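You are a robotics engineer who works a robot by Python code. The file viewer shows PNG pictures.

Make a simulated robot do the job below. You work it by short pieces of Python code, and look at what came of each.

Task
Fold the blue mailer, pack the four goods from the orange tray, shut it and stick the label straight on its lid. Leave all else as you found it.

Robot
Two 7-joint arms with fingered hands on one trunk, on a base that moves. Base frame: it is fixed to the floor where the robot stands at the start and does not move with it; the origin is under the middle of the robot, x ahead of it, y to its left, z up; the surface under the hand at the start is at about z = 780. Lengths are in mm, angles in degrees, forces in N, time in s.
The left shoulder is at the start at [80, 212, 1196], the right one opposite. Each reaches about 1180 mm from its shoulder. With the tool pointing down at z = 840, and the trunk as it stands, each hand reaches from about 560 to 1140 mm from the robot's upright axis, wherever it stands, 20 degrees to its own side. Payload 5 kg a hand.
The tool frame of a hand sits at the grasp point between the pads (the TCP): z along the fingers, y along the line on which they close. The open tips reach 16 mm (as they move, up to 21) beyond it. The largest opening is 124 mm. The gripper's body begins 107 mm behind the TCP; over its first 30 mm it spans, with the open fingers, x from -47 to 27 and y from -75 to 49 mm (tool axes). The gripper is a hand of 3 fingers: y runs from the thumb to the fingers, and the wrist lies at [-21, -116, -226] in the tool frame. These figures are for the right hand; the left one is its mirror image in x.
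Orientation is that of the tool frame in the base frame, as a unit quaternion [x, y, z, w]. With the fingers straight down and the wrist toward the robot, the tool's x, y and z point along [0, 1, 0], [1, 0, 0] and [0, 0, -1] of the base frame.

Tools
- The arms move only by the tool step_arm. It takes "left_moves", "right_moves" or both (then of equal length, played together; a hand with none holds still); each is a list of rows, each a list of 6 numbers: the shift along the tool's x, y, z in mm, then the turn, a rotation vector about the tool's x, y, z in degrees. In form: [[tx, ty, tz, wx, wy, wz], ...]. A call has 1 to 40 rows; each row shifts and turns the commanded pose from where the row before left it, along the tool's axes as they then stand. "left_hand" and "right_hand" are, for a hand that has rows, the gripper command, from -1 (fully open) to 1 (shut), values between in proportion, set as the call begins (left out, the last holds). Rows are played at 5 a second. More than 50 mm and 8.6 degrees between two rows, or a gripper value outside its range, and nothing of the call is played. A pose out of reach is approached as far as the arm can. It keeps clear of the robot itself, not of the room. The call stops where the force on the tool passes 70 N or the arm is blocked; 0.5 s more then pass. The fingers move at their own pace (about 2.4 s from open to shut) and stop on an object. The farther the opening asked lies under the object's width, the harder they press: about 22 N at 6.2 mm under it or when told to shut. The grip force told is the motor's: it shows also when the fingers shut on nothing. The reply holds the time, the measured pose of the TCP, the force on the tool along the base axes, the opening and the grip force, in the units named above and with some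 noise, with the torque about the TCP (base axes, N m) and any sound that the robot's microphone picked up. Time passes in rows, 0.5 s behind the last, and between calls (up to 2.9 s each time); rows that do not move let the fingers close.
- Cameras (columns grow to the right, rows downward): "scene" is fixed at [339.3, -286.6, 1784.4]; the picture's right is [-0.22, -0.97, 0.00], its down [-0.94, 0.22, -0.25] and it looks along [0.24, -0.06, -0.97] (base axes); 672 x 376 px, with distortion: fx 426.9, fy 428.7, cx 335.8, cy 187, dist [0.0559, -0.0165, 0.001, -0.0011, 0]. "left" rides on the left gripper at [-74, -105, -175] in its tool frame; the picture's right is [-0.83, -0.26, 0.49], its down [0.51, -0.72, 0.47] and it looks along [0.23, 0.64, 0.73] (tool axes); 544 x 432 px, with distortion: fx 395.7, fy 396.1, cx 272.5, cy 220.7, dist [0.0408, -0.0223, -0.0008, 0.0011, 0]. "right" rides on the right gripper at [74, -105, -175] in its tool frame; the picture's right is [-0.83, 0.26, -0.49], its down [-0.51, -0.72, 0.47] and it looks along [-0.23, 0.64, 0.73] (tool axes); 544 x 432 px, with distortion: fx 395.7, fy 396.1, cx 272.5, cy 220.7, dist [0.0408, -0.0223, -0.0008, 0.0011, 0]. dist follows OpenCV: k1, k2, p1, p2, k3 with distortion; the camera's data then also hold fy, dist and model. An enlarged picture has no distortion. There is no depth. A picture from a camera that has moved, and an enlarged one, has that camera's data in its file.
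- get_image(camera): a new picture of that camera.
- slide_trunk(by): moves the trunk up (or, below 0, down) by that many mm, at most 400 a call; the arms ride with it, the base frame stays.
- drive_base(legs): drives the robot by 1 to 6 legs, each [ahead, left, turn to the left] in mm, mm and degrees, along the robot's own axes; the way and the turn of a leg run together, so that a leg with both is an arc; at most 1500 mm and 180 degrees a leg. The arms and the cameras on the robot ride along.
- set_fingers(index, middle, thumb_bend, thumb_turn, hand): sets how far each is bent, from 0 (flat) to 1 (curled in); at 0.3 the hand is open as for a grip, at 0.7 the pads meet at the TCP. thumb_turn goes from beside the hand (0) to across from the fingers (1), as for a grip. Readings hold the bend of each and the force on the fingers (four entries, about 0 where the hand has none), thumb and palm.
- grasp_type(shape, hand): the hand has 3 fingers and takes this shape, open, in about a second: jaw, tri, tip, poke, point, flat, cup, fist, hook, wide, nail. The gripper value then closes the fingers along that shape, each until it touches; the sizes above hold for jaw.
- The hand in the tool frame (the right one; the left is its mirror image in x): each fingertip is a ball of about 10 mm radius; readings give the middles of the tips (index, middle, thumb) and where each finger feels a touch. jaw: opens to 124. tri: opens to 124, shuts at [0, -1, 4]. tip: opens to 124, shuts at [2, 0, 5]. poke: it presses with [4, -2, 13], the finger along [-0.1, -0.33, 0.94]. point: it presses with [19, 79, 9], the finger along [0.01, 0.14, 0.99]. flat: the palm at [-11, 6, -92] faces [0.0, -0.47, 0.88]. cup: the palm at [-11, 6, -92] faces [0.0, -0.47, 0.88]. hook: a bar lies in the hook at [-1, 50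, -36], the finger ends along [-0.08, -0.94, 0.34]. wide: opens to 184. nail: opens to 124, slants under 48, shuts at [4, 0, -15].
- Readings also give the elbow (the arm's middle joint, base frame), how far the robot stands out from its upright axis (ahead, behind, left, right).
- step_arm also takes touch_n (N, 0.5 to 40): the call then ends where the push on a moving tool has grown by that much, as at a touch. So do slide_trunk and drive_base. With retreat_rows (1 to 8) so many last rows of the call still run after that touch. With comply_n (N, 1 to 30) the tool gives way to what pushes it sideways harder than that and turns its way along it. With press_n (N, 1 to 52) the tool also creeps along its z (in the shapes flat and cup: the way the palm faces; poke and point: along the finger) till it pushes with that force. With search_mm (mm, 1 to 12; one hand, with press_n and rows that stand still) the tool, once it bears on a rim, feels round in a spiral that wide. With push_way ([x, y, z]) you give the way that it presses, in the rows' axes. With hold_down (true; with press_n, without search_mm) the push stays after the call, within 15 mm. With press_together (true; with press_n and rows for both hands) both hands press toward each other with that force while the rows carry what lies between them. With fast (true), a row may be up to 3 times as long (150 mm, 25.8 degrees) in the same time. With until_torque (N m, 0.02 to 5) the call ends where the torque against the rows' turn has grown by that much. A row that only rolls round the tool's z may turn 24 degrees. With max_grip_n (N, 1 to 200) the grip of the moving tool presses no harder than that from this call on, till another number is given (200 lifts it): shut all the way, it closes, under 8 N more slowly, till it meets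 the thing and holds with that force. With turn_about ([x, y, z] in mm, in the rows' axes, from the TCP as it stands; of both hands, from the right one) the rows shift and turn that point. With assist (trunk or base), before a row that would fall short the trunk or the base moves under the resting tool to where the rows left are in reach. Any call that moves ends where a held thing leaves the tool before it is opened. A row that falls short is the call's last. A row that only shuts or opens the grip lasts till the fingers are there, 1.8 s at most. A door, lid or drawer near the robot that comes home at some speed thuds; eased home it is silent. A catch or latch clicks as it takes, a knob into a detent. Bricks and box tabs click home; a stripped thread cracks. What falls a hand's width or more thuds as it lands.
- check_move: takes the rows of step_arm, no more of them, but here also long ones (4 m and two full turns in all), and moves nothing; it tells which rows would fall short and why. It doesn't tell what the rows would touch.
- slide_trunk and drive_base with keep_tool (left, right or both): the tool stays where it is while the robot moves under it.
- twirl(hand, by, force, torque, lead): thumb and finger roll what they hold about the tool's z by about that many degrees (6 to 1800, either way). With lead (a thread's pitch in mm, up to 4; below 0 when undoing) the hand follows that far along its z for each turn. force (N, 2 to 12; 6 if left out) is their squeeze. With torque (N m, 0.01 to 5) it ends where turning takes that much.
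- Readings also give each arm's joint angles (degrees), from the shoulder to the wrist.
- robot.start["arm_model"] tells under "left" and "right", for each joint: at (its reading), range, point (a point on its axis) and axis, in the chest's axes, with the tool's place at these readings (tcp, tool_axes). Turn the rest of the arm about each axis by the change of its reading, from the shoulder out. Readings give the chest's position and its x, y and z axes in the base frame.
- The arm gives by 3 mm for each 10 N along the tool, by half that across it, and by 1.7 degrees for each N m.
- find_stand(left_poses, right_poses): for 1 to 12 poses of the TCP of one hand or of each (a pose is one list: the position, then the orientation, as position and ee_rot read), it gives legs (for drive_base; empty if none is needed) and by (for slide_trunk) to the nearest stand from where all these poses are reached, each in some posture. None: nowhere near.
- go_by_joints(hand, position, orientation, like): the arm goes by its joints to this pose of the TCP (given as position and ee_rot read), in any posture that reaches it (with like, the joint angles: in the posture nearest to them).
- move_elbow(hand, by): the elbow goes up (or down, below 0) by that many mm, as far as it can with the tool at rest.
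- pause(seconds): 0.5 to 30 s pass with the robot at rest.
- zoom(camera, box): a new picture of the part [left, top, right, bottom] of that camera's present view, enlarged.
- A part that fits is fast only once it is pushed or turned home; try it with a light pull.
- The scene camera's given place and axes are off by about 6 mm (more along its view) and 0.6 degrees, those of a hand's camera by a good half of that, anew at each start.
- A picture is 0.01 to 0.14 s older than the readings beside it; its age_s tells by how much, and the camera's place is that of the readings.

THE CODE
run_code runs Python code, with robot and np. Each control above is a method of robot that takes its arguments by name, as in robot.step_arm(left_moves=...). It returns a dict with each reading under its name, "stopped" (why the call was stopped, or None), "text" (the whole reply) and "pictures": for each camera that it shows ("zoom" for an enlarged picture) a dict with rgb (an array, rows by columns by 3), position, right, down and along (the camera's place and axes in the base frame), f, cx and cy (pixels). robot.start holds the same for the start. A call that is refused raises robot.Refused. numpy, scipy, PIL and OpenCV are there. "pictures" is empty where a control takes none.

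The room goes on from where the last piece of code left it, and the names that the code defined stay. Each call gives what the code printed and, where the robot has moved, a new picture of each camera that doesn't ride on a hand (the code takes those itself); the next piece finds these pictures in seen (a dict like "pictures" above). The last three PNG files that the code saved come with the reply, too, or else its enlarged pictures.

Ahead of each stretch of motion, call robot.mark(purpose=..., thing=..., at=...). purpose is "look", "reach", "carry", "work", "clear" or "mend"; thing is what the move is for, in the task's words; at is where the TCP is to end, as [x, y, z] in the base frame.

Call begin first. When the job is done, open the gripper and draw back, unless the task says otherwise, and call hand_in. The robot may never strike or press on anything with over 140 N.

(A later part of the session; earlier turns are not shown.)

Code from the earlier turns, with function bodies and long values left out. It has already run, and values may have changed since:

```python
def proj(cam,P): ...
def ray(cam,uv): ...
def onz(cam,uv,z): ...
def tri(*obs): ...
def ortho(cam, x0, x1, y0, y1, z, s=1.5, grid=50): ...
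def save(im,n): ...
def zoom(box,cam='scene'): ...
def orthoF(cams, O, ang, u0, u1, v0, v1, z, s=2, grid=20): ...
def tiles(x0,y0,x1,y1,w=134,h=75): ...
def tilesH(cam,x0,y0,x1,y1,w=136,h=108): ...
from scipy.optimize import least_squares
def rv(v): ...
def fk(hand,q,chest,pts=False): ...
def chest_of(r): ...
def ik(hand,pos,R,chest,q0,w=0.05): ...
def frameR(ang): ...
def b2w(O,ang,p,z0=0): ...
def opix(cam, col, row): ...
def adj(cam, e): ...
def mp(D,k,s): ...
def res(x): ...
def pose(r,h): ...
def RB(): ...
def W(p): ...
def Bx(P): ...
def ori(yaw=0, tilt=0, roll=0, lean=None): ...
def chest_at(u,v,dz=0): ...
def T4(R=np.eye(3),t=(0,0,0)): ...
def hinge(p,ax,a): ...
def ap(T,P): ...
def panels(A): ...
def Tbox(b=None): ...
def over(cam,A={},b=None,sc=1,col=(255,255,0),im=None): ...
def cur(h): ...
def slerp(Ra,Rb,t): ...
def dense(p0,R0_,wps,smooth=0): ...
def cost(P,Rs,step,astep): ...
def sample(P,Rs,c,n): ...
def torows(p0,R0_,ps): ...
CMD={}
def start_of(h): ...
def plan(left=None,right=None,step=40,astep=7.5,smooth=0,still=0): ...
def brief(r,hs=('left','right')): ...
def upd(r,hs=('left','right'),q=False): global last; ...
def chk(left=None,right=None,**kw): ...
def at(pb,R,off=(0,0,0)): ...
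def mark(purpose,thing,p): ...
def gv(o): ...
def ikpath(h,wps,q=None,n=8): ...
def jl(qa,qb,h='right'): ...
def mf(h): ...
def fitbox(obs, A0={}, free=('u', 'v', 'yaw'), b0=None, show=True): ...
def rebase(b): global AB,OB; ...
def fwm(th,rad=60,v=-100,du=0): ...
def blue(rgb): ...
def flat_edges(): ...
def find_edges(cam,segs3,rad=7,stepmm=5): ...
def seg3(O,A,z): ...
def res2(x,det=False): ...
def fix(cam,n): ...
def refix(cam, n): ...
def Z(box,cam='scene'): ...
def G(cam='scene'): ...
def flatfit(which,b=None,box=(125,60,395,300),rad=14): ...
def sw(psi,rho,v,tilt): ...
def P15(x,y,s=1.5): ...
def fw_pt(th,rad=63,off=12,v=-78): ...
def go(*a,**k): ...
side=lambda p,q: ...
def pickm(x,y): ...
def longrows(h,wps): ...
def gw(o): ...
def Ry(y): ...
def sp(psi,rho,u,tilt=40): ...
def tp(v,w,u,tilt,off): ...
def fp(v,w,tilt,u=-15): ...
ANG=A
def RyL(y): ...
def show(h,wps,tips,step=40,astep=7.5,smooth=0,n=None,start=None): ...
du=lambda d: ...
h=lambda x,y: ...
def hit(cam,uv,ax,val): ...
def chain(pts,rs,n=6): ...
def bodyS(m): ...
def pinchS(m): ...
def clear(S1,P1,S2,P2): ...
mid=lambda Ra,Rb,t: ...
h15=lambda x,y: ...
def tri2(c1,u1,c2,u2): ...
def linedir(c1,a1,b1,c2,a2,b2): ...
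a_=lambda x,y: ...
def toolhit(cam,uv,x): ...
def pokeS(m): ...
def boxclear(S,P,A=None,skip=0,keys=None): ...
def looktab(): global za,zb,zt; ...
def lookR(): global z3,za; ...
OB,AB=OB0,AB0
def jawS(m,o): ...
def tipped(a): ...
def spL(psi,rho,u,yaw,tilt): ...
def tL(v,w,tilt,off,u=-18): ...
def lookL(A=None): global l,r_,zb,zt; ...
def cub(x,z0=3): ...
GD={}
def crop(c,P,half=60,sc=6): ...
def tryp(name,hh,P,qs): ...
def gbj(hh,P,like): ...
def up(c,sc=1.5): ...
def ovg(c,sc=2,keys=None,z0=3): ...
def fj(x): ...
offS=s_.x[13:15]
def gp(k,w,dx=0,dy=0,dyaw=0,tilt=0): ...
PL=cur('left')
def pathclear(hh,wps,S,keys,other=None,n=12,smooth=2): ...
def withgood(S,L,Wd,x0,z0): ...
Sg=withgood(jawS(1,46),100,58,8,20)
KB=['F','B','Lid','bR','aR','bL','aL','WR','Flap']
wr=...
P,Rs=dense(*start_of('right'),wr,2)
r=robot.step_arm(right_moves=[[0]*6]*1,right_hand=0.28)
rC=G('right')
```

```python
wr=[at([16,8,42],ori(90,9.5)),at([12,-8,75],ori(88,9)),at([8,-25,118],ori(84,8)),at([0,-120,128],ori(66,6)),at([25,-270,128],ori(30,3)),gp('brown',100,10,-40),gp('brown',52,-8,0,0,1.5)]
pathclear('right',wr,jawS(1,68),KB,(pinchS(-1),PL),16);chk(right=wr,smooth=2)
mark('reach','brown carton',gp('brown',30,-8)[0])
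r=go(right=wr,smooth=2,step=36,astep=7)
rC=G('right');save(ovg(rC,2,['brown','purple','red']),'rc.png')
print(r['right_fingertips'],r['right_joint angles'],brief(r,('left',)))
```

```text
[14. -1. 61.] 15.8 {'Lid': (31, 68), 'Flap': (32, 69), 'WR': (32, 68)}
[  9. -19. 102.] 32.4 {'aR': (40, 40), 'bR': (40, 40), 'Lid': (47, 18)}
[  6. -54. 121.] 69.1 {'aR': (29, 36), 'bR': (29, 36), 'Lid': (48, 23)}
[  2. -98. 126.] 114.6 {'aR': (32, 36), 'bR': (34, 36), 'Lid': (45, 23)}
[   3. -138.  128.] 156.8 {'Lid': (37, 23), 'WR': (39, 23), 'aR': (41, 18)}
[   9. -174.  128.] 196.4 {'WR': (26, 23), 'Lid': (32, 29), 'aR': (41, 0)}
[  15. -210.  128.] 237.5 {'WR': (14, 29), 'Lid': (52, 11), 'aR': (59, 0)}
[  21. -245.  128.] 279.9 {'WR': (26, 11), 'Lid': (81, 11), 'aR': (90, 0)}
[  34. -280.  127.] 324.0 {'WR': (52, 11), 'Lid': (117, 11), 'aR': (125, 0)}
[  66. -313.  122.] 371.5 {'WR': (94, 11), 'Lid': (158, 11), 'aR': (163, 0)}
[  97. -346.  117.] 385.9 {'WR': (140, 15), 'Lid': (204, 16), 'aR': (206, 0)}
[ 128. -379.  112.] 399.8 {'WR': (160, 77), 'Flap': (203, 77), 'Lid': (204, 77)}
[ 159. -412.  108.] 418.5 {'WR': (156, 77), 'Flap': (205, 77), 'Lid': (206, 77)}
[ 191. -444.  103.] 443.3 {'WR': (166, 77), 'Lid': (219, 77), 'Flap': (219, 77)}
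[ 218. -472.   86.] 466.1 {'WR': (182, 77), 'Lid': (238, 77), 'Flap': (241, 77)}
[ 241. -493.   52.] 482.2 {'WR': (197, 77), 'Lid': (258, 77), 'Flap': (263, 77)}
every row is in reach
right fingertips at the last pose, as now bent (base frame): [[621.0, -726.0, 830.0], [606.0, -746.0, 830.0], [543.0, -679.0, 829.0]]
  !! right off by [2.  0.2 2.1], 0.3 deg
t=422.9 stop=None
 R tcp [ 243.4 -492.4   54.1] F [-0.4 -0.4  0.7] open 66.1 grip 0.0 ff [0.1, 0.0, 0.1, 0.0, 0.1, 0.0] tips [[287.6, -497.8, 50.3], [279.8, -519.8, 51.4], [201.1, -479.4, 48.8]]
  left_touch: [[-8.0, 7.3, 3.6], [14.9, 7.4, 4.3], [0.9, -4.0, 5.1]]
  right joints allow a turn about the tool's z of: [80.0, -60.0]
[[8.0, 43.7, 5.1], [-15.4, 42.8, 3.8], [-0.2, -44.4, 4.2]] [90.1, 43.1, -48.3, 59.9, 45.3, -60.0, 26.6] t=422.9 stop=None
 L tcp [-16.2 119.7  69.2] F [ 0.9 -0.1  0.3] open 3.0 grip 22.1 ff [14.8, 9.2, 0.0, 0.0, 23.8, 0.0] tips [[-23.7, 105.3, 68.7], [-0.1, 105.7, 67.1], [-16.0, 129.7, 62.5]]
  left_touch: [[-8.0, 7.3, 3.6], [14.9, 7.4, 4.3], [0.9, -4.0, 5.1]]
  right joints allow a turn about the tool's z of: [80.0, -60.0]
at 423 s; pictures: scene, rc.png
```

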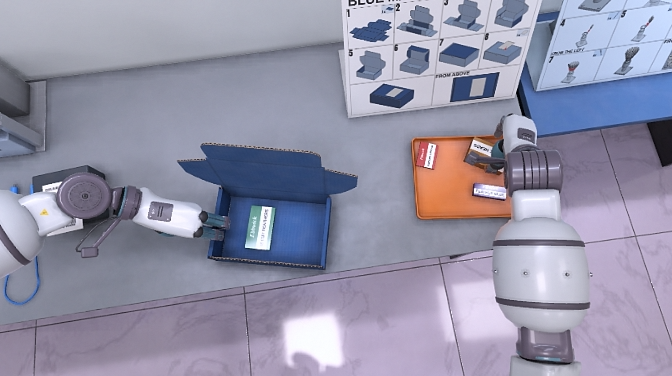

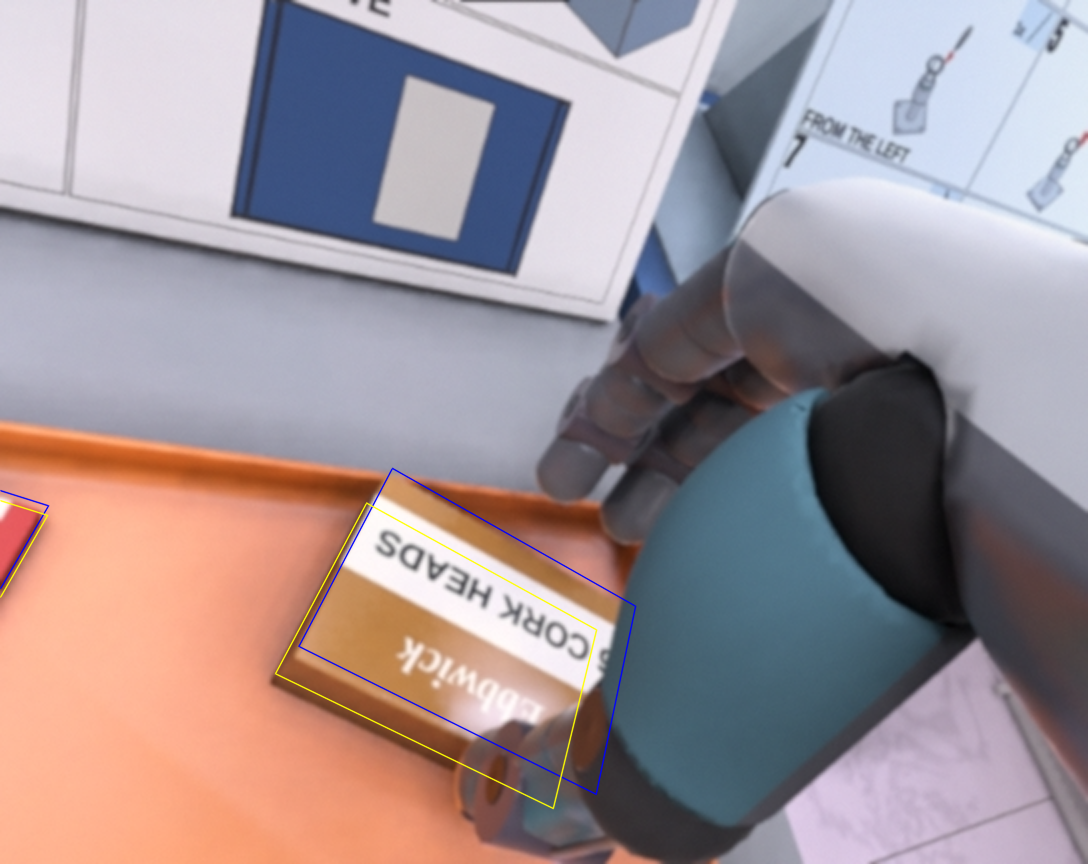

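```python
def refit(k,cam,top,bot,free=(0,1,2,4,5),hh=h):
    x0=GD[k].copy()
    def f(y):
        x=x0.copy();x[list(free)]=y;t,b=cub(x)
        return np.concatenate([(proj(cam,t[i])-hh(*p))*.6 for i,p in top.items()]+[(proj(cam,b[i])-hh(*p))*.6 for i,p in bot.items()]+[(y-x0[list(free)])*np.array([{0:.05,1:.05,2:.3,3:.5,4:.5,5:.3}[j] for j in free])])
    s=least_squares(f,x0[list(free)]);x=x0.copy();x[list(free)]=s.x;print(k,x0.round(1),'->',x.round(1),np.abs(s.fun).max().round(1));GD[k]=x
refit('brown',rC,{0:(391,470),3:(294,654)},{3:(272,684)})
CMD.pop('right',None)
r=go(right=[gp('brown',44,-8,0.5,0,0.5),gp('brown',27.5,-8,0.5,0,0.5)],step=4,touch_n=2.0,right_hand=0.24)
rC=G('right');save(ovg(rC,2,['brown','purple','red']),'rc.png')
```

```text
brown [ 243.8 -485.   -17.4   89.1   59.9   23.5] -> [ 241.8 -484.4  -17.2   89.1   60.7   24.5] 0.4
t=424.8 stop=None
 R tcp [ 240.4 -491.7   26.4] F [-0.2  0.   0. ] open 69.1 grip 0.1 ff [0.7, 0.0, 0.0, 0.0, 0.0, 0.0] tips [[285.0, -496.6, 22.4], [278.9, -520.0, 22.3], [197.0, -479.0, 21.5]]
  left_touch: [[-8.4, 6.7, 3.4], [15.8, 6.8, 4.3], [0.0, -4.2, 5.3]]
  right_touch: [[14.1, 51.5, 9.4], None, None]
  right joints allow a turn about the tool's z of: [80.0, -50.0]
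at 425 s; pictures: scene, rc.png
```

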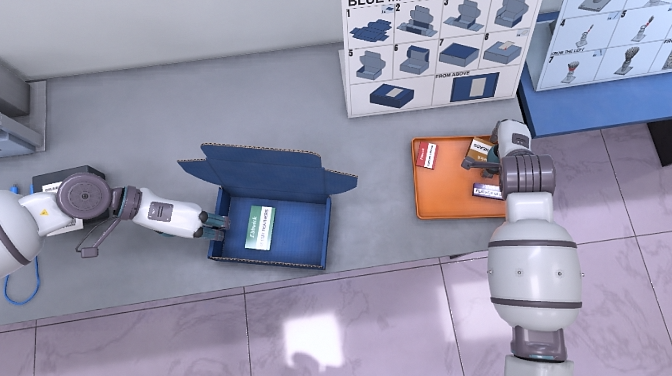

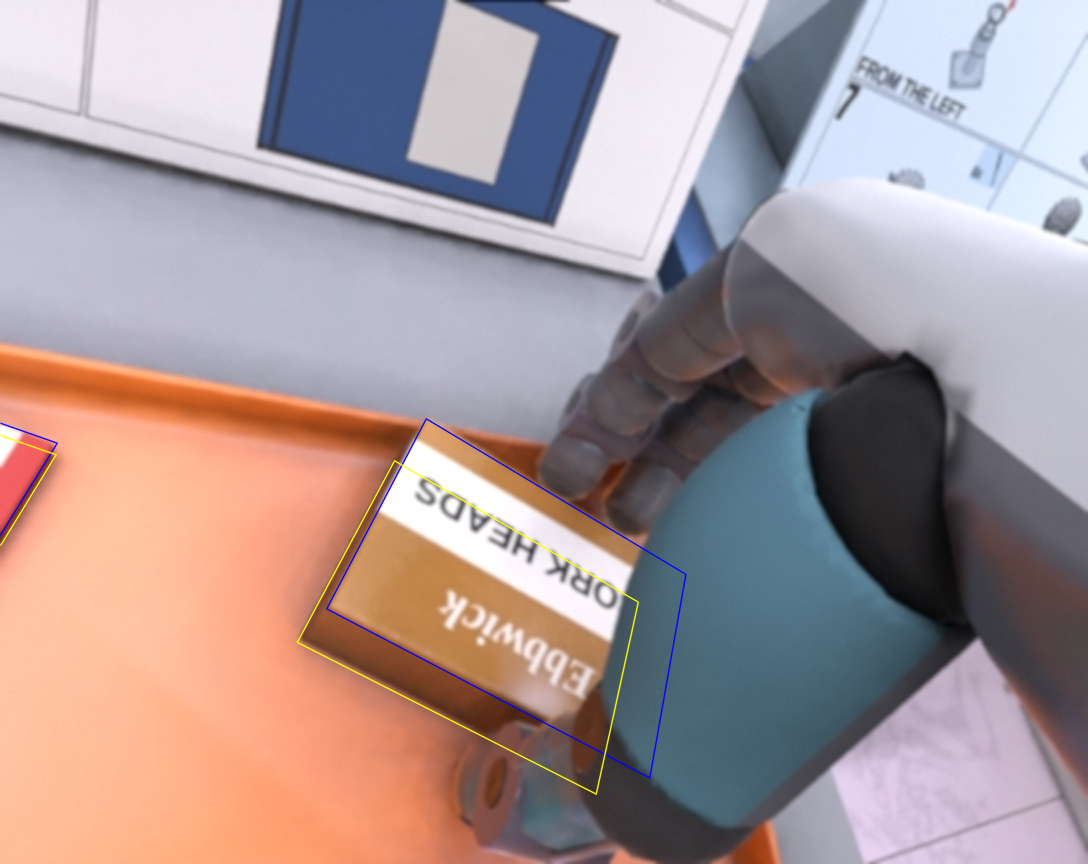

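```python
CMD.pop('right',None)
r=go(right=[gp('brown',28.5,-8,0.5,0,0.5)],step=4,still=3,right_hand=1.0,max_grip_n=10)
mark('carry','brown carton into the blue mailer',W([18,-38,28]))
p0,R0=cur('right');CMD.pop('right',None)
r=go(right=[(p0+[0,0,24],R0)],step=8)
rC=G('right');save(ovg(rC,2,['brown','purple','red']),'rc.png')
zz=Z([195,150,345,285]);save(over(zz,ANG,sc=2),'zz.png')
```

```text
!! right off by [ 1.7  2.5 -1.6], 0.4 deg
t=426.1 stop=None
 R tcp [ 241.6 -489.7   26.9] F [-0.4  0.4  0.5] open 55.7 grip 9.9 ff [5.4, 2.2, 0.1, 0.0, 7.9, 0.0] tips [[279.3, -492.9, 21.9], [273.0, -516.1, 23.1], [205.4, -479.0, 23.6]]
  left_mean force: [-0.44, 0.42, 1.05]
  left_touch: [[-7.5, 7.0, 4.4], [17.4, 7.0, 4.5], [1.0, -4.4, 4.5]]
  right_mean force: [0.17, -0.08, 0.39]
  right_touch: [[8.7, 28.9, 4.4], [-16.2, 29.3, 3.7], [0.2, -30.0, 3.0]]
  right joints allow a turn about the tool's z of: [80.0, -50.0]
  !! right off by [-1.1 -2.5  0.6], 0.1 deg
t=427.1 stop=None
 R tcp [ 240.5 -492.2   51.5] F [0.3 0.2 0.8] open 54.7 grip 10.3 ff [6.0, 3.1, 0.0, 0.0, 9.1, 0.0] tips [[276.8, -494.7, 46.8], [271.2, -518.1, 46.6], [203.8, -480.7, 48.9]]
  left_touch: [[-7.7, 7.4, 3.3], [17.1, 7.0, 4.1], [0.4, -4.2, 4.7]]
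  right_touch: [[7.8, 28.7, 5.5], [-15.9, 28.7, 5.3], [-0.7, -30.8, 3.0]]
  right joints allow a turn about the tool's z of: [80.0, -60.0]
at 427 s; pictures: scene, rc.png, zz.png
```

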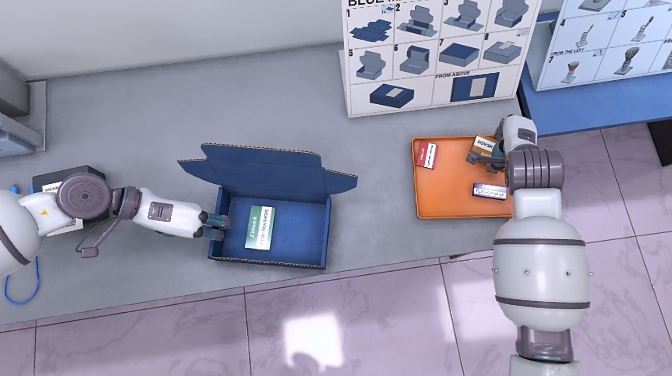

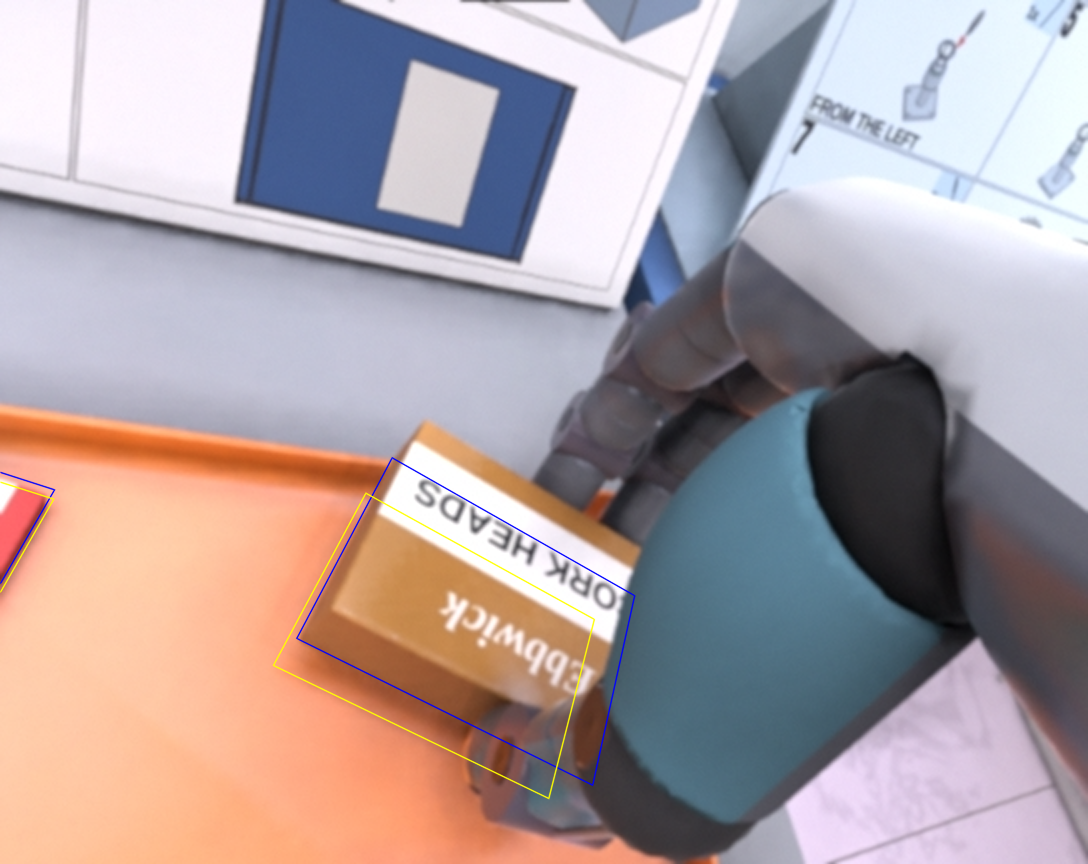

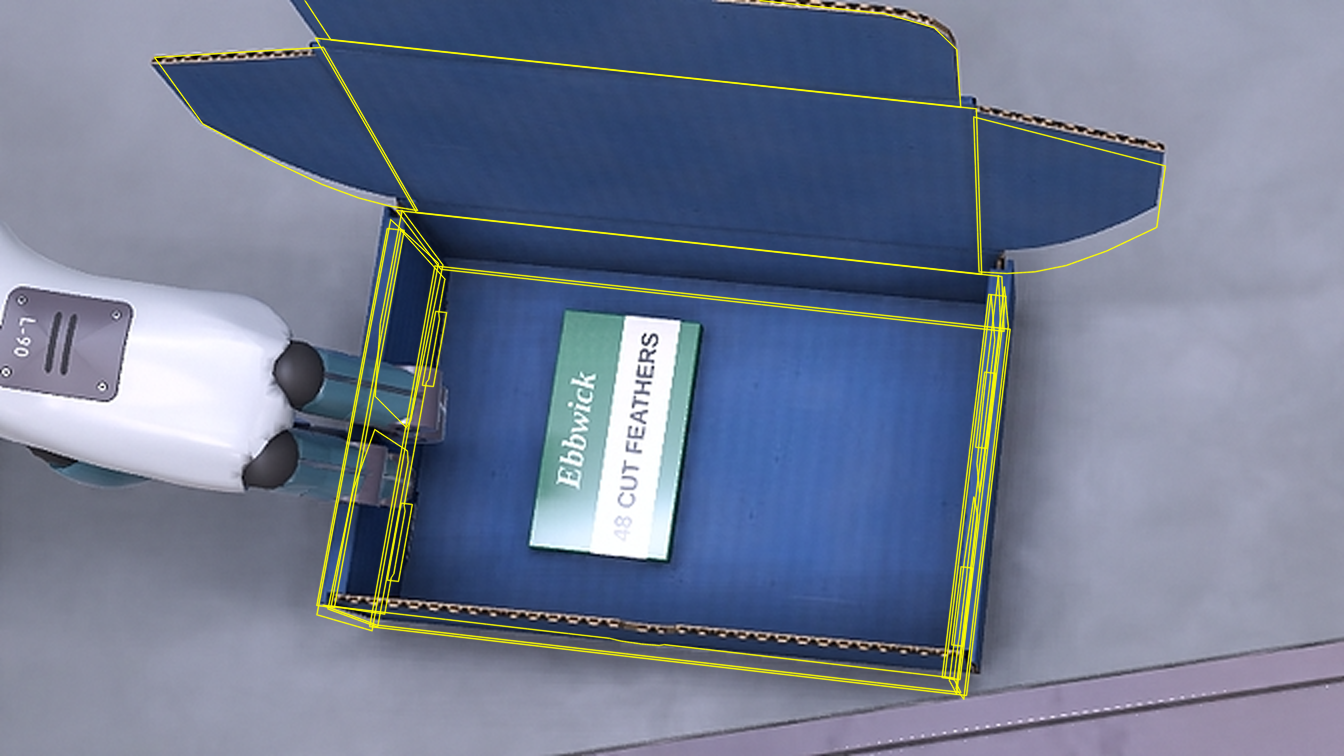

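```python
obs=[(zz,h(961,655),'F',(-151.8,-121,1.2)),(zz,h(337,598),'F',(-151.8,121,1.2)),(zz,h(1165,146),'WR',(272.9,-178.6,1.2)),(zz,h(152,62),'WL',(272.9,178.6,1.2)),
(zz,h(1014,260),'SR',(78,-199.5,0)),(zz,h(386,208),'SL',(78,199.5,0)),(zz,h(320,597),'SL',(-78,199.5,0)),(zz,h(975,99),'Lid',(302.6,-113,1.2)),(zz,h(310,42),'Lid',(302.6,113,1.2))]
b,A=fitbox(obs,ANG,free=('u','v','yaw','Lid','F'))
def rebaseG(b):
    Wp={k:(W([x[0],x[1],0]),x[2]+AB) for k,x in GD.items()}
    rebase(b)
    for k,(p,a) in Wp.items(): GD[k][:2]=Bx(p)[:2];GD[k][2]=a-AB
rebaseG(b);ANG.update(Lid=A['Lid'],F=A['F']);print(OB,AB)
T=[hit(zz,h(*p),2,10.5) for p in((566,310),(702,323),(670,561),(529,546))];print(T)
GD['green']=np.r_[np.mean(T,0)[:2],np.degrees(np.arctan2(*(T[0]-T[1])[1::-1])),99.7,57.5,8];print(GD['green'])
save(over(zz,ANG,sc=2),'zz.png')
```

```text
{'u': 8.3, 'v': -1.5, 'yaw': 1.3, 'Lid': -0.6, 'F': 89.8} res mm [ 1.3  0.1 -1.7 -0.3  0.   0.5 -0.5 -0.4 -1.  -0.2  0.5 -1.1  1.   1.3 -0.1 -0.2  0.4  0.1]
box at [ 520.54 -168.01] -17.901038980849137
[ 520.54 -168.01] -17.901038980849137
[array([55.2, 62.9, 10.5]), array([54.8,  5.1, 10.5]), array([-45.1,   5.7,  10.5]), array([-44.2,  64.2,  10.5])]
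[ 5.18 34.48 89.6  99.7  57.5   8.  ]
at 427 s; pictures: zz.png
```

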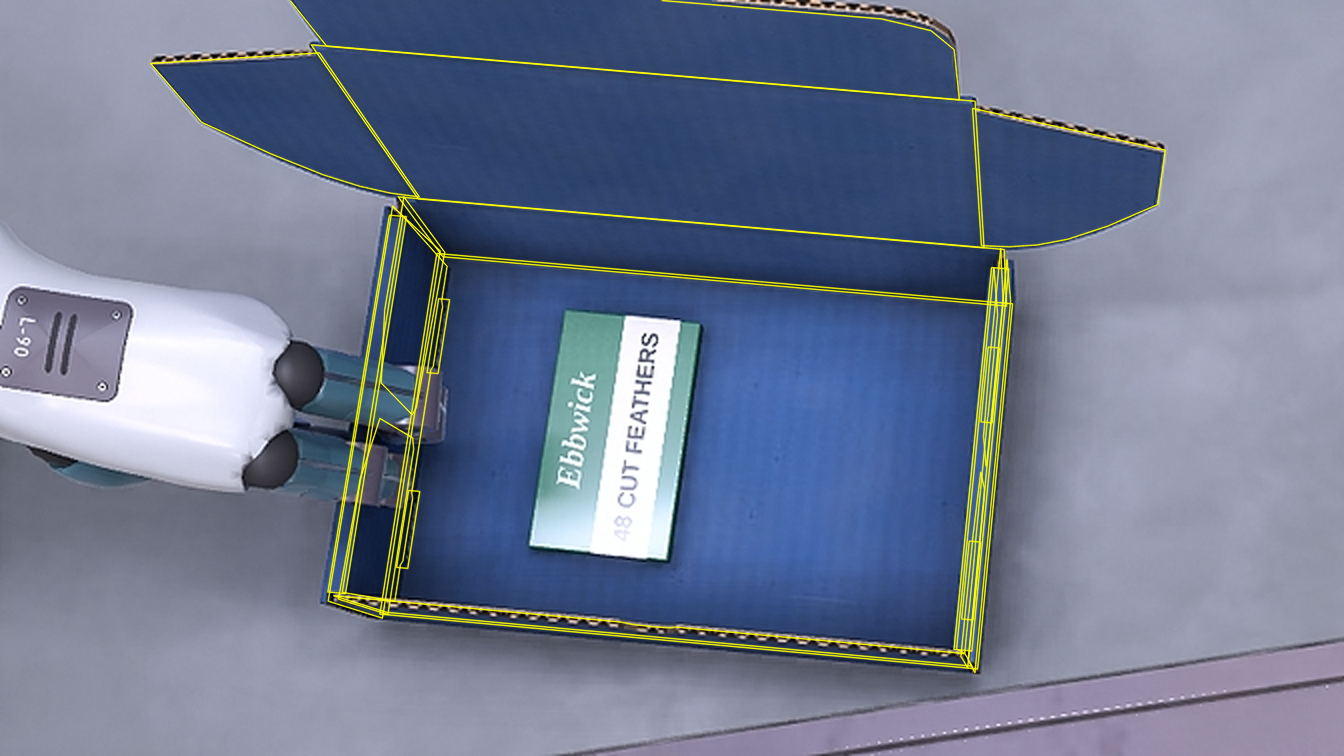

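```python
CMD.pop('right',None);PL=cur('left')
Sg=withgood(jawS(1,56),89,60,8,22)
p0=Bx(cur('right')[0])
wr=[at([p0[0]-25,p0[1]+20,105],ori(-10,1)),at([25,-280,138],ori(42,1)),at([0,-130,138],ori(78,0.5)),at([10,-42,125],ori(90,0.5)),at([13,-41,70],ori(90,0.5)),at([13,-41,38],ori(90,0.5))]
pathclear('right',wr,Sg,KB,(pinchS(-1),PL),16);chk(right=wr,smooth=2)
r=go(right=wr,smooth=2,step=34,astep=7)
CMD.pop('right',None)
r=go(right=[at([13,-41,31],ori(90,0.5)),at([13,-41,22],ori(90,0.5))],step=3,touch_n=2)
rC=G('right');save(over(rC,ANG,sc=2),'rc.png')
```

```text
[ 203. -482.   89.] 479.2 {'WR': (196, 77), 'Lid': (253, 77), 'Flap': (256, 77)}
[ 180. -457.  108.] 465.5 {'WR': (190, 77), 'Lid': (244, 77), 'Flap': (244, 77)}
[ 153. -426.  113.] 447.1 {'WR': (185, 77), 'Flap': (235, 77), 'Lid': (236, 77)}
[ 125. -395.  119.] 433.2 {'WR': (171, 83), 'B': (223, 83), 'aR': (223, 83)}
[  98. -364.  124.] 401.5 {'WR': (130, 83), 'aR': (182, 83), 'B': (183, 83)}
[  71. -332.  129.] 361.2 {'WR': (98, 83), 'aR': (148, 83), 'B': (151, 83)}
[  44. -301.  134.] 324.4 {'WR': (68, 11), 'aR': (120, 83), 'bR': (126, 83)}
[  23. -269.  138.] 291.1 {'WR': (42, 11), 'aR': (92, 83), 'bR': (98, 83)}
[  17. -234.  138.] 259.1 {'WR': (20, 29), 'aR': (65, 83), 'bR': (70, 83)}
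[  12. -200.  138.] 222.9 {'WR': (26, 29), 'aR': (43, 83), 'Lid': (45, 29)}
[   6. -165.  138.] 185.4 {'WR': (33, 79), 'aR': (36, 83), 'bR': (36, 83)}
[   0. -131.  138.] 149.9 {'aR': (37, 79), 'bR': (37, 79), 'Lid': (41, 79)}
[  5. -87. 132.] 106.6 {'aR': (29, 78), 'bR': (29, 80), 'F': (39, 82)}
[ 10. -44. 125.] 63.9 {'Lid': (36, 79), 'Flap': (36, 64), 'F': (40, 82)}
[ 12. -41.  82.] 53.6 {'aR': (20, 39), 'bR': (21, 39), 'Flap': (28, 68)}
[ 13. -41.  38.] 64.7 {'aR': (1, 45), 'bR': (1, 45), 'WR': (21, 68)}
every row is in reach
right fingertips at the last pose, as now bent (base frame): [[524.0, -174.0, 814.0], [547.0, -180.0, 814.0], [508.0, -247.0, 815.0]]
t=431.6 stop=None
 R tcp [ 12.5 -41.2  37.2] F [-0.2 -0.1 -0.2] open 54.7 grip 9.9 ff [6.0, 3.1, 0.0, 0.0, 8.9, 0.0] tips [[4.1, -5.8, 32.7], [28.0, -5.3, 32.9], [12.3, -79.7, 34.4]]
  left_touch: [[-8.0, 6.3, 4.5], [16.3, 7.1, 3.9], [2.7, -4.4, 4.8]]
  right_touch: [[7.5, 29.6, 4.7], [-17.2, 28.8, 4.4], [-0.2, -30.7, 3.3]]
  right joints allow a turn about the tool's z of: [130.0, -140.0]
t=433.4 stop=stopped in row 6 (right hand): the force on the tool changed by as much as was asked; the commanded pose now lies on the row's line, as far along as the tool got
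 R tcp [ 13.4 -40.7  27.2] F [0.  0.3 0.4] open 54.7 grip 9.5 ff [5.8, 3.8, 0.0, 0.0, 9.4, 0.1] tips [[3.8, -4.7, 22.8], [28.1, -4.5, 23.4], [13.3, -79.2, 24.5]]
  left_touch: [[-7.7, 6.6, 3.6], [17.3, 7.2, 4.1], [2.4, -4.1, 5.4]]
  right_touch: [[8.6, 28.4, 5.6], [-14.8, 27.0, 3.3], [0.2, -31.2, 2.8]]
  right joints allow a turn about the tool's z of: [200.0, -140.0]
  stopped in row 6 (right hand): the force on the tool changed by as much as was asked; the commanded pose now lies on the row's line, as far along as the tool got
at 433 s; pictures: scene, rc.png
```

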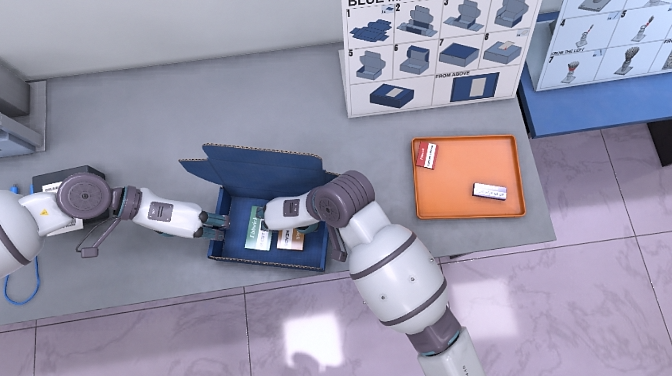

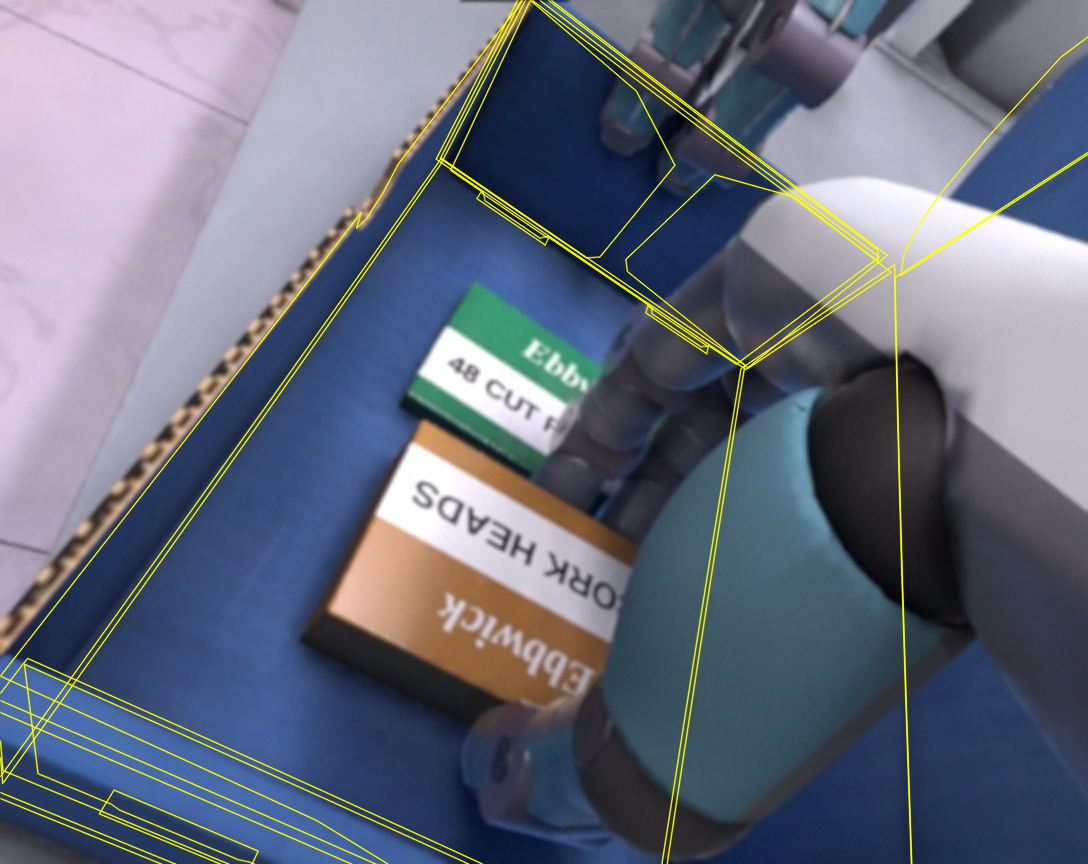

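```python
mark('clear','brown carton',W([8,-40,122]))
r=robot.step_arm(right_moves=[[0]*6]*1,right_hand=0.29);upd(r,('right',));CMD.pop('right',None)
mark('reach','purple carton',gp('purple',20,-4)[0])
wr=[at([12,-40,70],ori(90,0.5)),at([8,-45,120],ori(88,1)),at([-3,-130,126],ori(66,2)),at([15,-275,122],ori(32,2))]
r=go(right=wr,smooth=2,step=40,astep=7.5,q=True)
wr=[gp('purple',90,25,-15),gp('purple',42,-4,0,0,1.5)]
r=go(right=wr,smooth=2,step=34,right_hand=0.53)
rC=G('right');save(ovg(rC,2,['purple','red']),'rc.png')
print(r['right_fingertips'])
```

```text
t=434.7 stop=None
 R tcp [ 13.5 -40.8  27.1] F [ 0.   0.2 -0.7] open 64.4 grip 0.0 ff [0.2, 0.1, 0.0, 0.1, 0.0, 0.0] tips [[3.7, 0.7, 22.4], [28.4, 0.2, 23.7], [13.5, -84.9, 23.7]]
  left_mean force: [0.07, -0.27, 0.69]
  left_touch: [[-8.1, 6.8, 3.6], [17.1, 6.8, 4.4], [2.1, -4.7, 5.7]]
  right_mean force: [0.13, 0.24, 0.4]
  right joints allow a turn about the tool's z of: [200.0, -140.0]
t=439.5 stop=None
 R tcp [ 138.6 -499.8   41.5] F [ 0.1 -0.1 -0.7] open 43.6 grip 0.0 ff [0.0, 0.0, 0.1, 0.0, 0.1, 0.0] tips [[170.1, -493.1, 37.3], [168.4, -516.3, 37.3], [105.5, -497.8, 36.7]]
  left_touch: [[-7.2, 7.8, 3.6], [17.0, 7.1, 4.1], [2.2, -4.1, 5.5]]
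  right joints allow a turn about the tool's z of: [140.0, -80.0]
[[8.7, 30.9, 5.0], [-14.6, 30.7, 4.9], [-0.2, -33.3, 4.1]]
at 439 s; pictures: scene, rc.png
```

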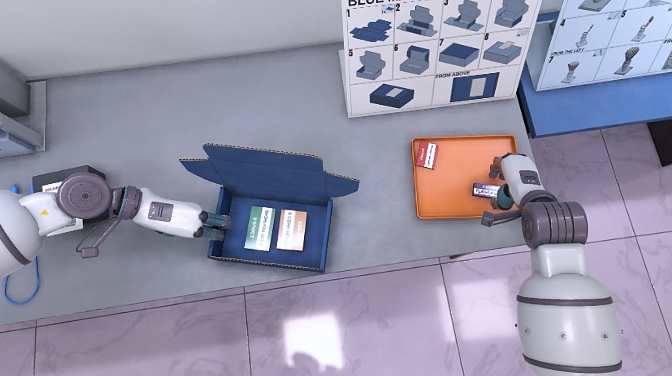

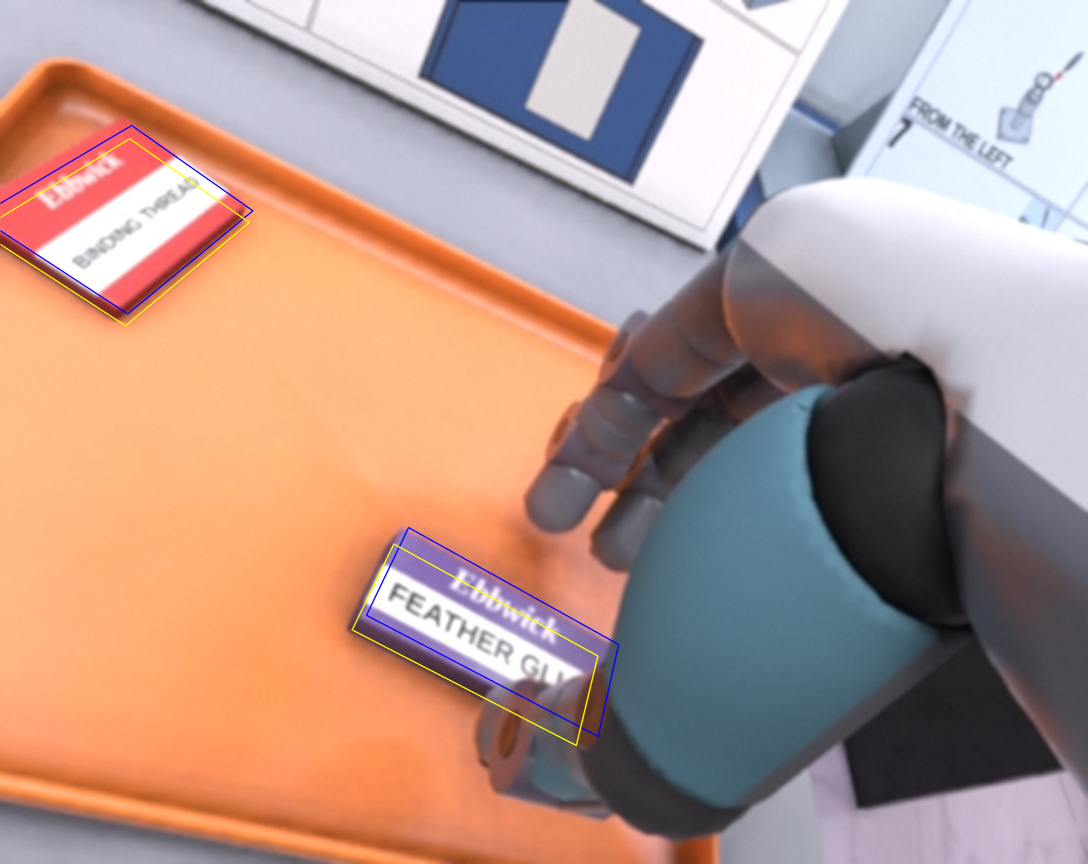

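```python
CMD.pop('right',None)
r=go(right=[gp('purple',32,-3,0.5,0,1.0),gp('purple',19.5,-3,0.5,0,1.0)],step=4,touch_n=2.0,q=True)
CMD.pop('right',None)
r=robot.step_arm(right_moves=[[0]*6]*3,right_hand=1.0,max_grip_n=8);upd(r,('right',))
mark('carry','purple carton into the blue mailer',W([8,-42,44]))
p0,R0=cur('right');CMD.pop('right',None)
r=go(right=[(p0+[0,0,24],R0)],step=7)
rC=G('right');save(ovg(rC,2,['purple','red']),'rc.png')
zz=Z([195,150,345,285]);save(over(zz,ANG,sc=2),'zz.png')
```

```text
t=443.3 stop=None
 R tcp [ 136.8 -500.1   20.5] F [ 0.3 -0.   1.1] open 24.8 grip 8.1 ff [4.7, 2.9, 0.1, 0.0, 7.9, 0.1] tips [[157.8, -493.3, 16.2], [157.2, -518.0, 15.6], [112.5, -498.4, 15.8]]
  left_mean force: [-0.22, -0.07, 0.59]
  left_touch: [[-8.3, 7.1, 3.8], [17.5, 6.8, 3.8], [1.5, -3.4, 6.0]]
  right_mean force: [-0.12, -0.09, 0.8]
  right_touch: [[8.6, 13.5, 4.7], [-15.7, 13.0, 4.3], [0.3, -17.3, 5.2]]
  right joints allow a turn about the tool's z of: [140.0, -80.0]
t=444.5 stop=None
 R tcp [ 138.2 -499.7   44.5] F [-0.2 -0.2 -0.2] open 24.8 grip 8.1 ff [4.8, 2.7, 0.0, 0.0, 7.4, 0.0] tips [[159.2, -492.9, 40.3], [158.7, -517.5, 39.7], [113.9, -497.9, 39.8]]
  left_touch: [[-7.9, 7.7, 3.6], [17.7, 7.3, 4.7], [0.9, -3.9, 4.7]]
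  right_touch: [[8.0, 13.7, 4.7], [-16.4, 12.7, 4.6], [0.1, -15.9, 5.0]]
  right joints allow a turn about the tool's z of: [140.0, -80.0]
at 444 s; pictures: scene, rc.png, zz.png
```

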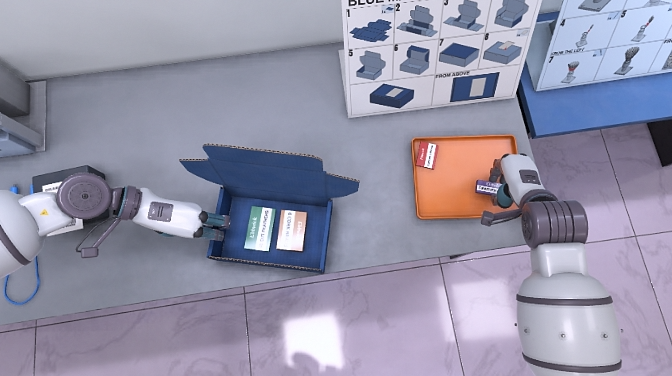

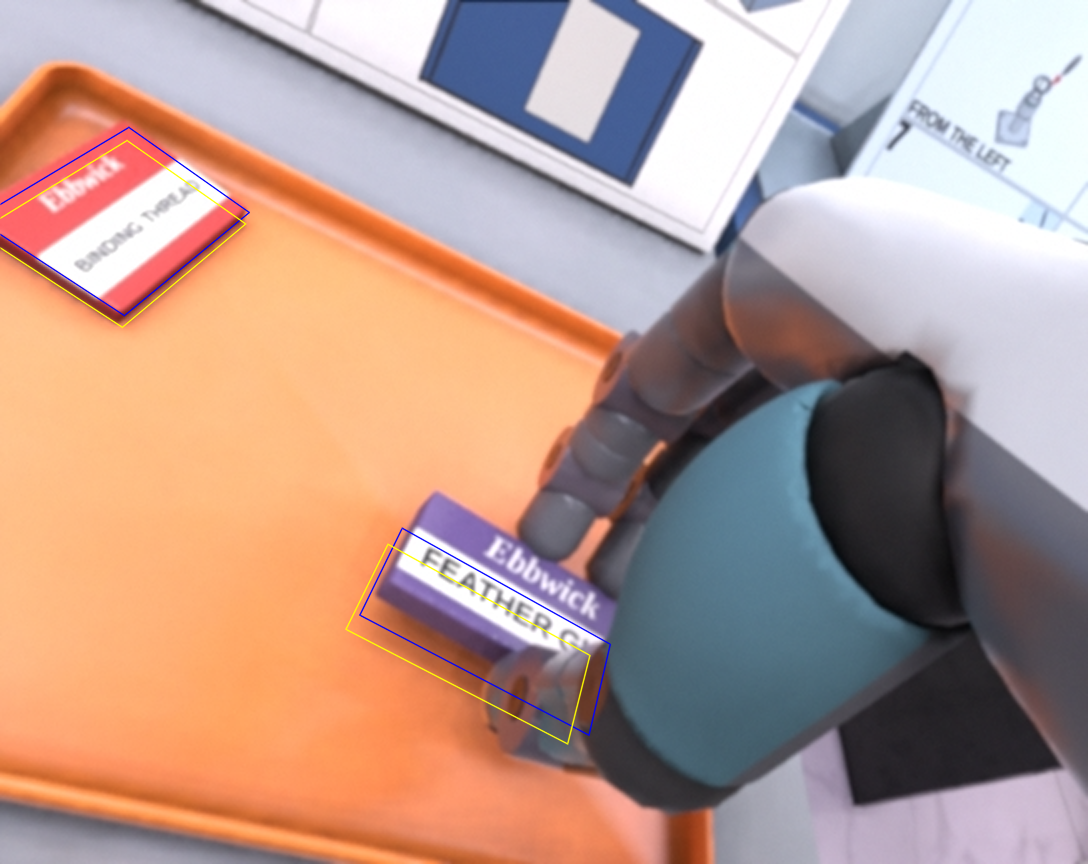

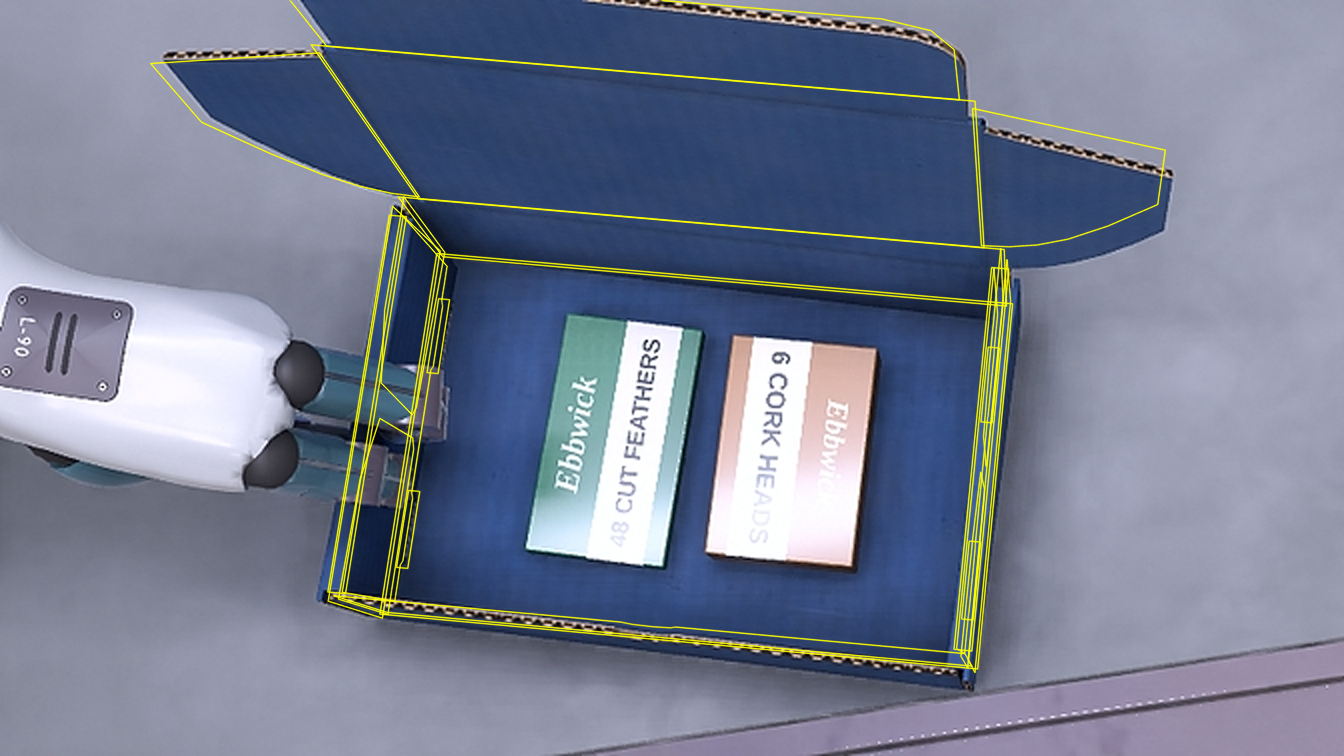

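```python
T=[hit(zz,h(*p),2,27) for p in((733,336),(879,349),(857,567),(706,552))];cB=np.mean(T,0)[:2]-offS;aB=np.degrees(np.arctan2(*(T[0]-T[1]+T[3]-T[2])[1::-1]));print(cB,aB)
CMD.pop('right',None);PL=cur('left')
p0=Bx(cur('right')[0]);uu,vv=cB[0]+3,cB[1]+1.5
wr=[at([p0[0]-20,p0[1]+30,100],ori(3,1)),at([20,-280,128],ori(46,1)),at([-4,-130,128],ori(80,1)),at([uu-1,vv-2,116],ori(aB,1)),at([uu,vv,80],ori(aB,1)),at([uu,vv,54],ori(aB,1))]
chk(right=wr,smooth=2)
r=go(right=wr,smooth=2,step=36,astep=7.5)
CMD.pop('right',None)
r=go(right=[at([uu,vv,48],ori(aB,1)),at([uu,vv,40],ori(aB,1))],step=3,touch_n=1.5)
rC=G('right');save(over(rC,ANG,sc=2),'rc.png')
```

```text
[  1.73 -42.91] 89.71798859644116
every row is in reach
right fingertips at the last pose, as now bent (base frame): [[514.0, -187.0, 828.0], [536.0, -194.0, 828.0], [507.0, -233.0, 828.0]]
  !! right off by [ 1.9 -0.6 -3.5], 0.4 deg
t=448.5 stop=None
 R tcp [  6.6 -42.   50.5] F [-0.4  0.4 -0.9] open 23.8 grip 8.4 ff [4.6, 2.9, 0.1, 0.0, 7.4, 0.0] tips [[-1.4, -21.5, 46.1], [23.2, -20.7, 45.5], [6.2, -66.4, 46.0]]
  left_touch: [[-8.3, 6.8, 3.8], [16.7, 7.2, 4.0], [1.3, -5.0, 5.2]]
  right_touch: [[8.1, 13.6, 4.8], [-14.9, 13.2, 5.7], [0.4, -15.8, 4.3]]
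  right joints allow a turn about the tool's z of: [130.0, -140.0]
t=449.9 stop=stopped in row 4 (right hand): the force on the tool changed by as much as was asked; the commanded pose now lies on the row's line, as far along as the tool got
 R tcp [  4.7 -40.8  44.1] F [ 0.2  0.1 -0.2] open 25.9 grip 8.2 ff [3.8, 4.0, 0.0, 0.1, 7.8, 0.0] tips [[-4.1, -19.7, 40.0], [20.0, -19.1, 39.9], [5.5, -64.6, 40.2]]
  left_touch: [[-8.0, 6.7, 4.5], [17.3, 7.4, 3.4], [-0.1, -3.7, 4.5]]
  right_touch: [[9.5, 13.3, 5.1], [-14.1, 13.2, 5.0], [-1.1, -16.4, 4.3]]
  right joints allow a turn about the tool's z of: [130.0, -140.0]
  stopped in row 4 (right hand): the force on the tool changed by as much as was asked; the commanded pose now lies on the row's line, as far along as the tool got
at 450 s; pictures: scene, rc.png
```

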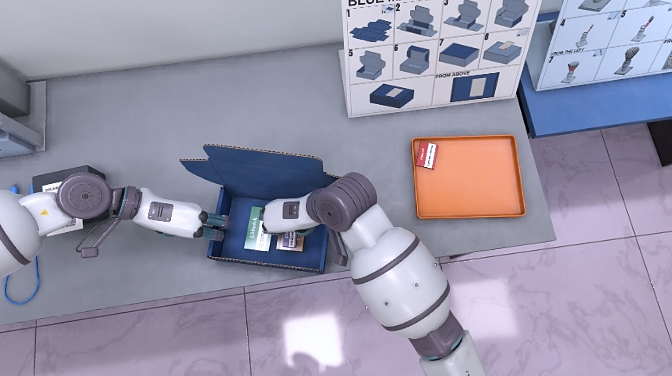

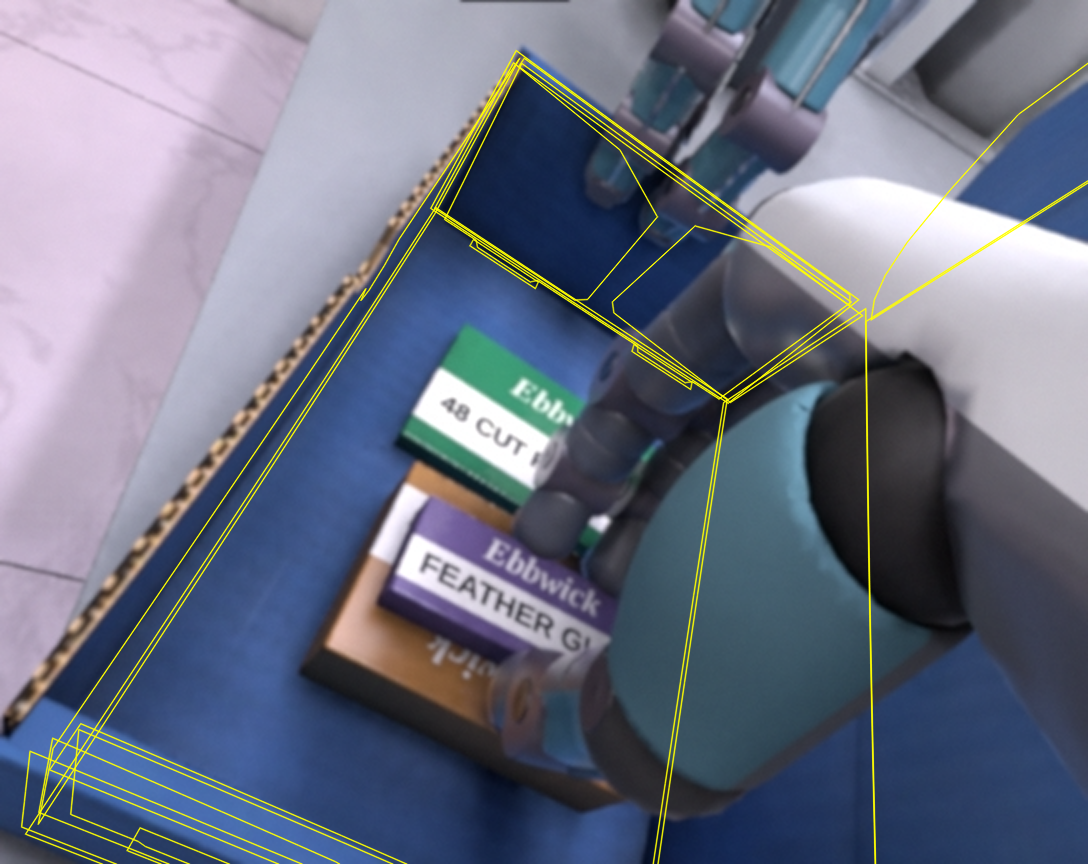

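```python
mark('clear','purple carton',W([2,-45,118]))
r=robot.step_arm(right_moves=[[0]*6]*1,right_hand=0.59);upd(r,('right',));CMD.pop('right',None)
x=GD['red'];print(x)
# describe red with its closing line along its length
GD['red']=np.array([x[0],x[1],x[2]+90,x[4],x[3],6.5])
def redtop(w,dy=19,tilt=-5,yf=75,zf=3):
    x=GD['red'];pb=np.array([x[0],x[1],w])+frameR(x[2])@np.array([dy,0,0]);return at(pb,ori(x[2],tilt),(-4,yf,zf))
mark('reach','red carton',redtop(20)[0])
wr=[at([4,-41,75],ori(90,1)),at([2,-48,118],ori(86,1)),at([-5,-130,124],ori(64,1)),at([10,-262,120],ori(32,0))]
r=go(right=wr,smooth=2,step=40,astep=7.5,q=True)
wr=[redtop(85,-35),redtop(40)]
chk(right=wr,smooth=2)
r=go(right=wr,smooth=2,step=25,right_hand=-0.42)
rC=G('right');save(ovg(rC,2,['red']),'rc.png')
print(r['right_fingertips'])
```

```text
t=451.4 stop=None
 R tcp [  4.7 -40.8  44.2] F [-0.1 -0.3  0.1] open 38.1 grip 0.0 ff [0.0, 0.1, 0.0, 0.0, 0.0, 0.0] tips [[-3.5, -12.8, 38.8], [19.9, -11.5, 39.3], [4.6, -70.9, 41.3]]
  left_mean force: [-0.07, -0.03, 0.75]
  left_touch: [[-8.0, 7.6, 4.5], [16.8, 7.0, 4.1], [1.5, -4.4, 5.8]]
  right_mean force: [0.0, -0.01, -0.12]
  right joints allow a turn about the tool's z of: [130.0, -140.0]
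[ 216.15 -347.99  -98.39   61.69   44.49    5.63]
every row is in reach
right fingertips at the last pose, as now bent (base frame): [[599.0, -542.0, 823.0], [590.0, -563.0, 823.0], [544.0, -524.0, 830.0]]
t=456.0 stop=None
 R tcp [ 162.6 -334.4   49.1] F [-1.   0.2 -0.3] open 130.4 grip 0.1 ff [0.1, 0.0, 0.0, 0.0, 0.0, 0.0] tips [[236.6, -337.0, 40.8], [234.5, -361.6, 39.3], [88.8, -322.7, 55.6]]
  left_touch: [[-8.1, 6.9, 4.4], [16.8, 7.6, 4.0], [1.2, -4.0, 5.2]]
  right joints allow a turn about the tool's z of: [120.0, -100.0]
[[8.6, 74.0, 2.0], [-16.0, 75.7, 3.3], [0.4, -75.0, 0.0]]
at 456 s; pictures: scene, rc.png
```

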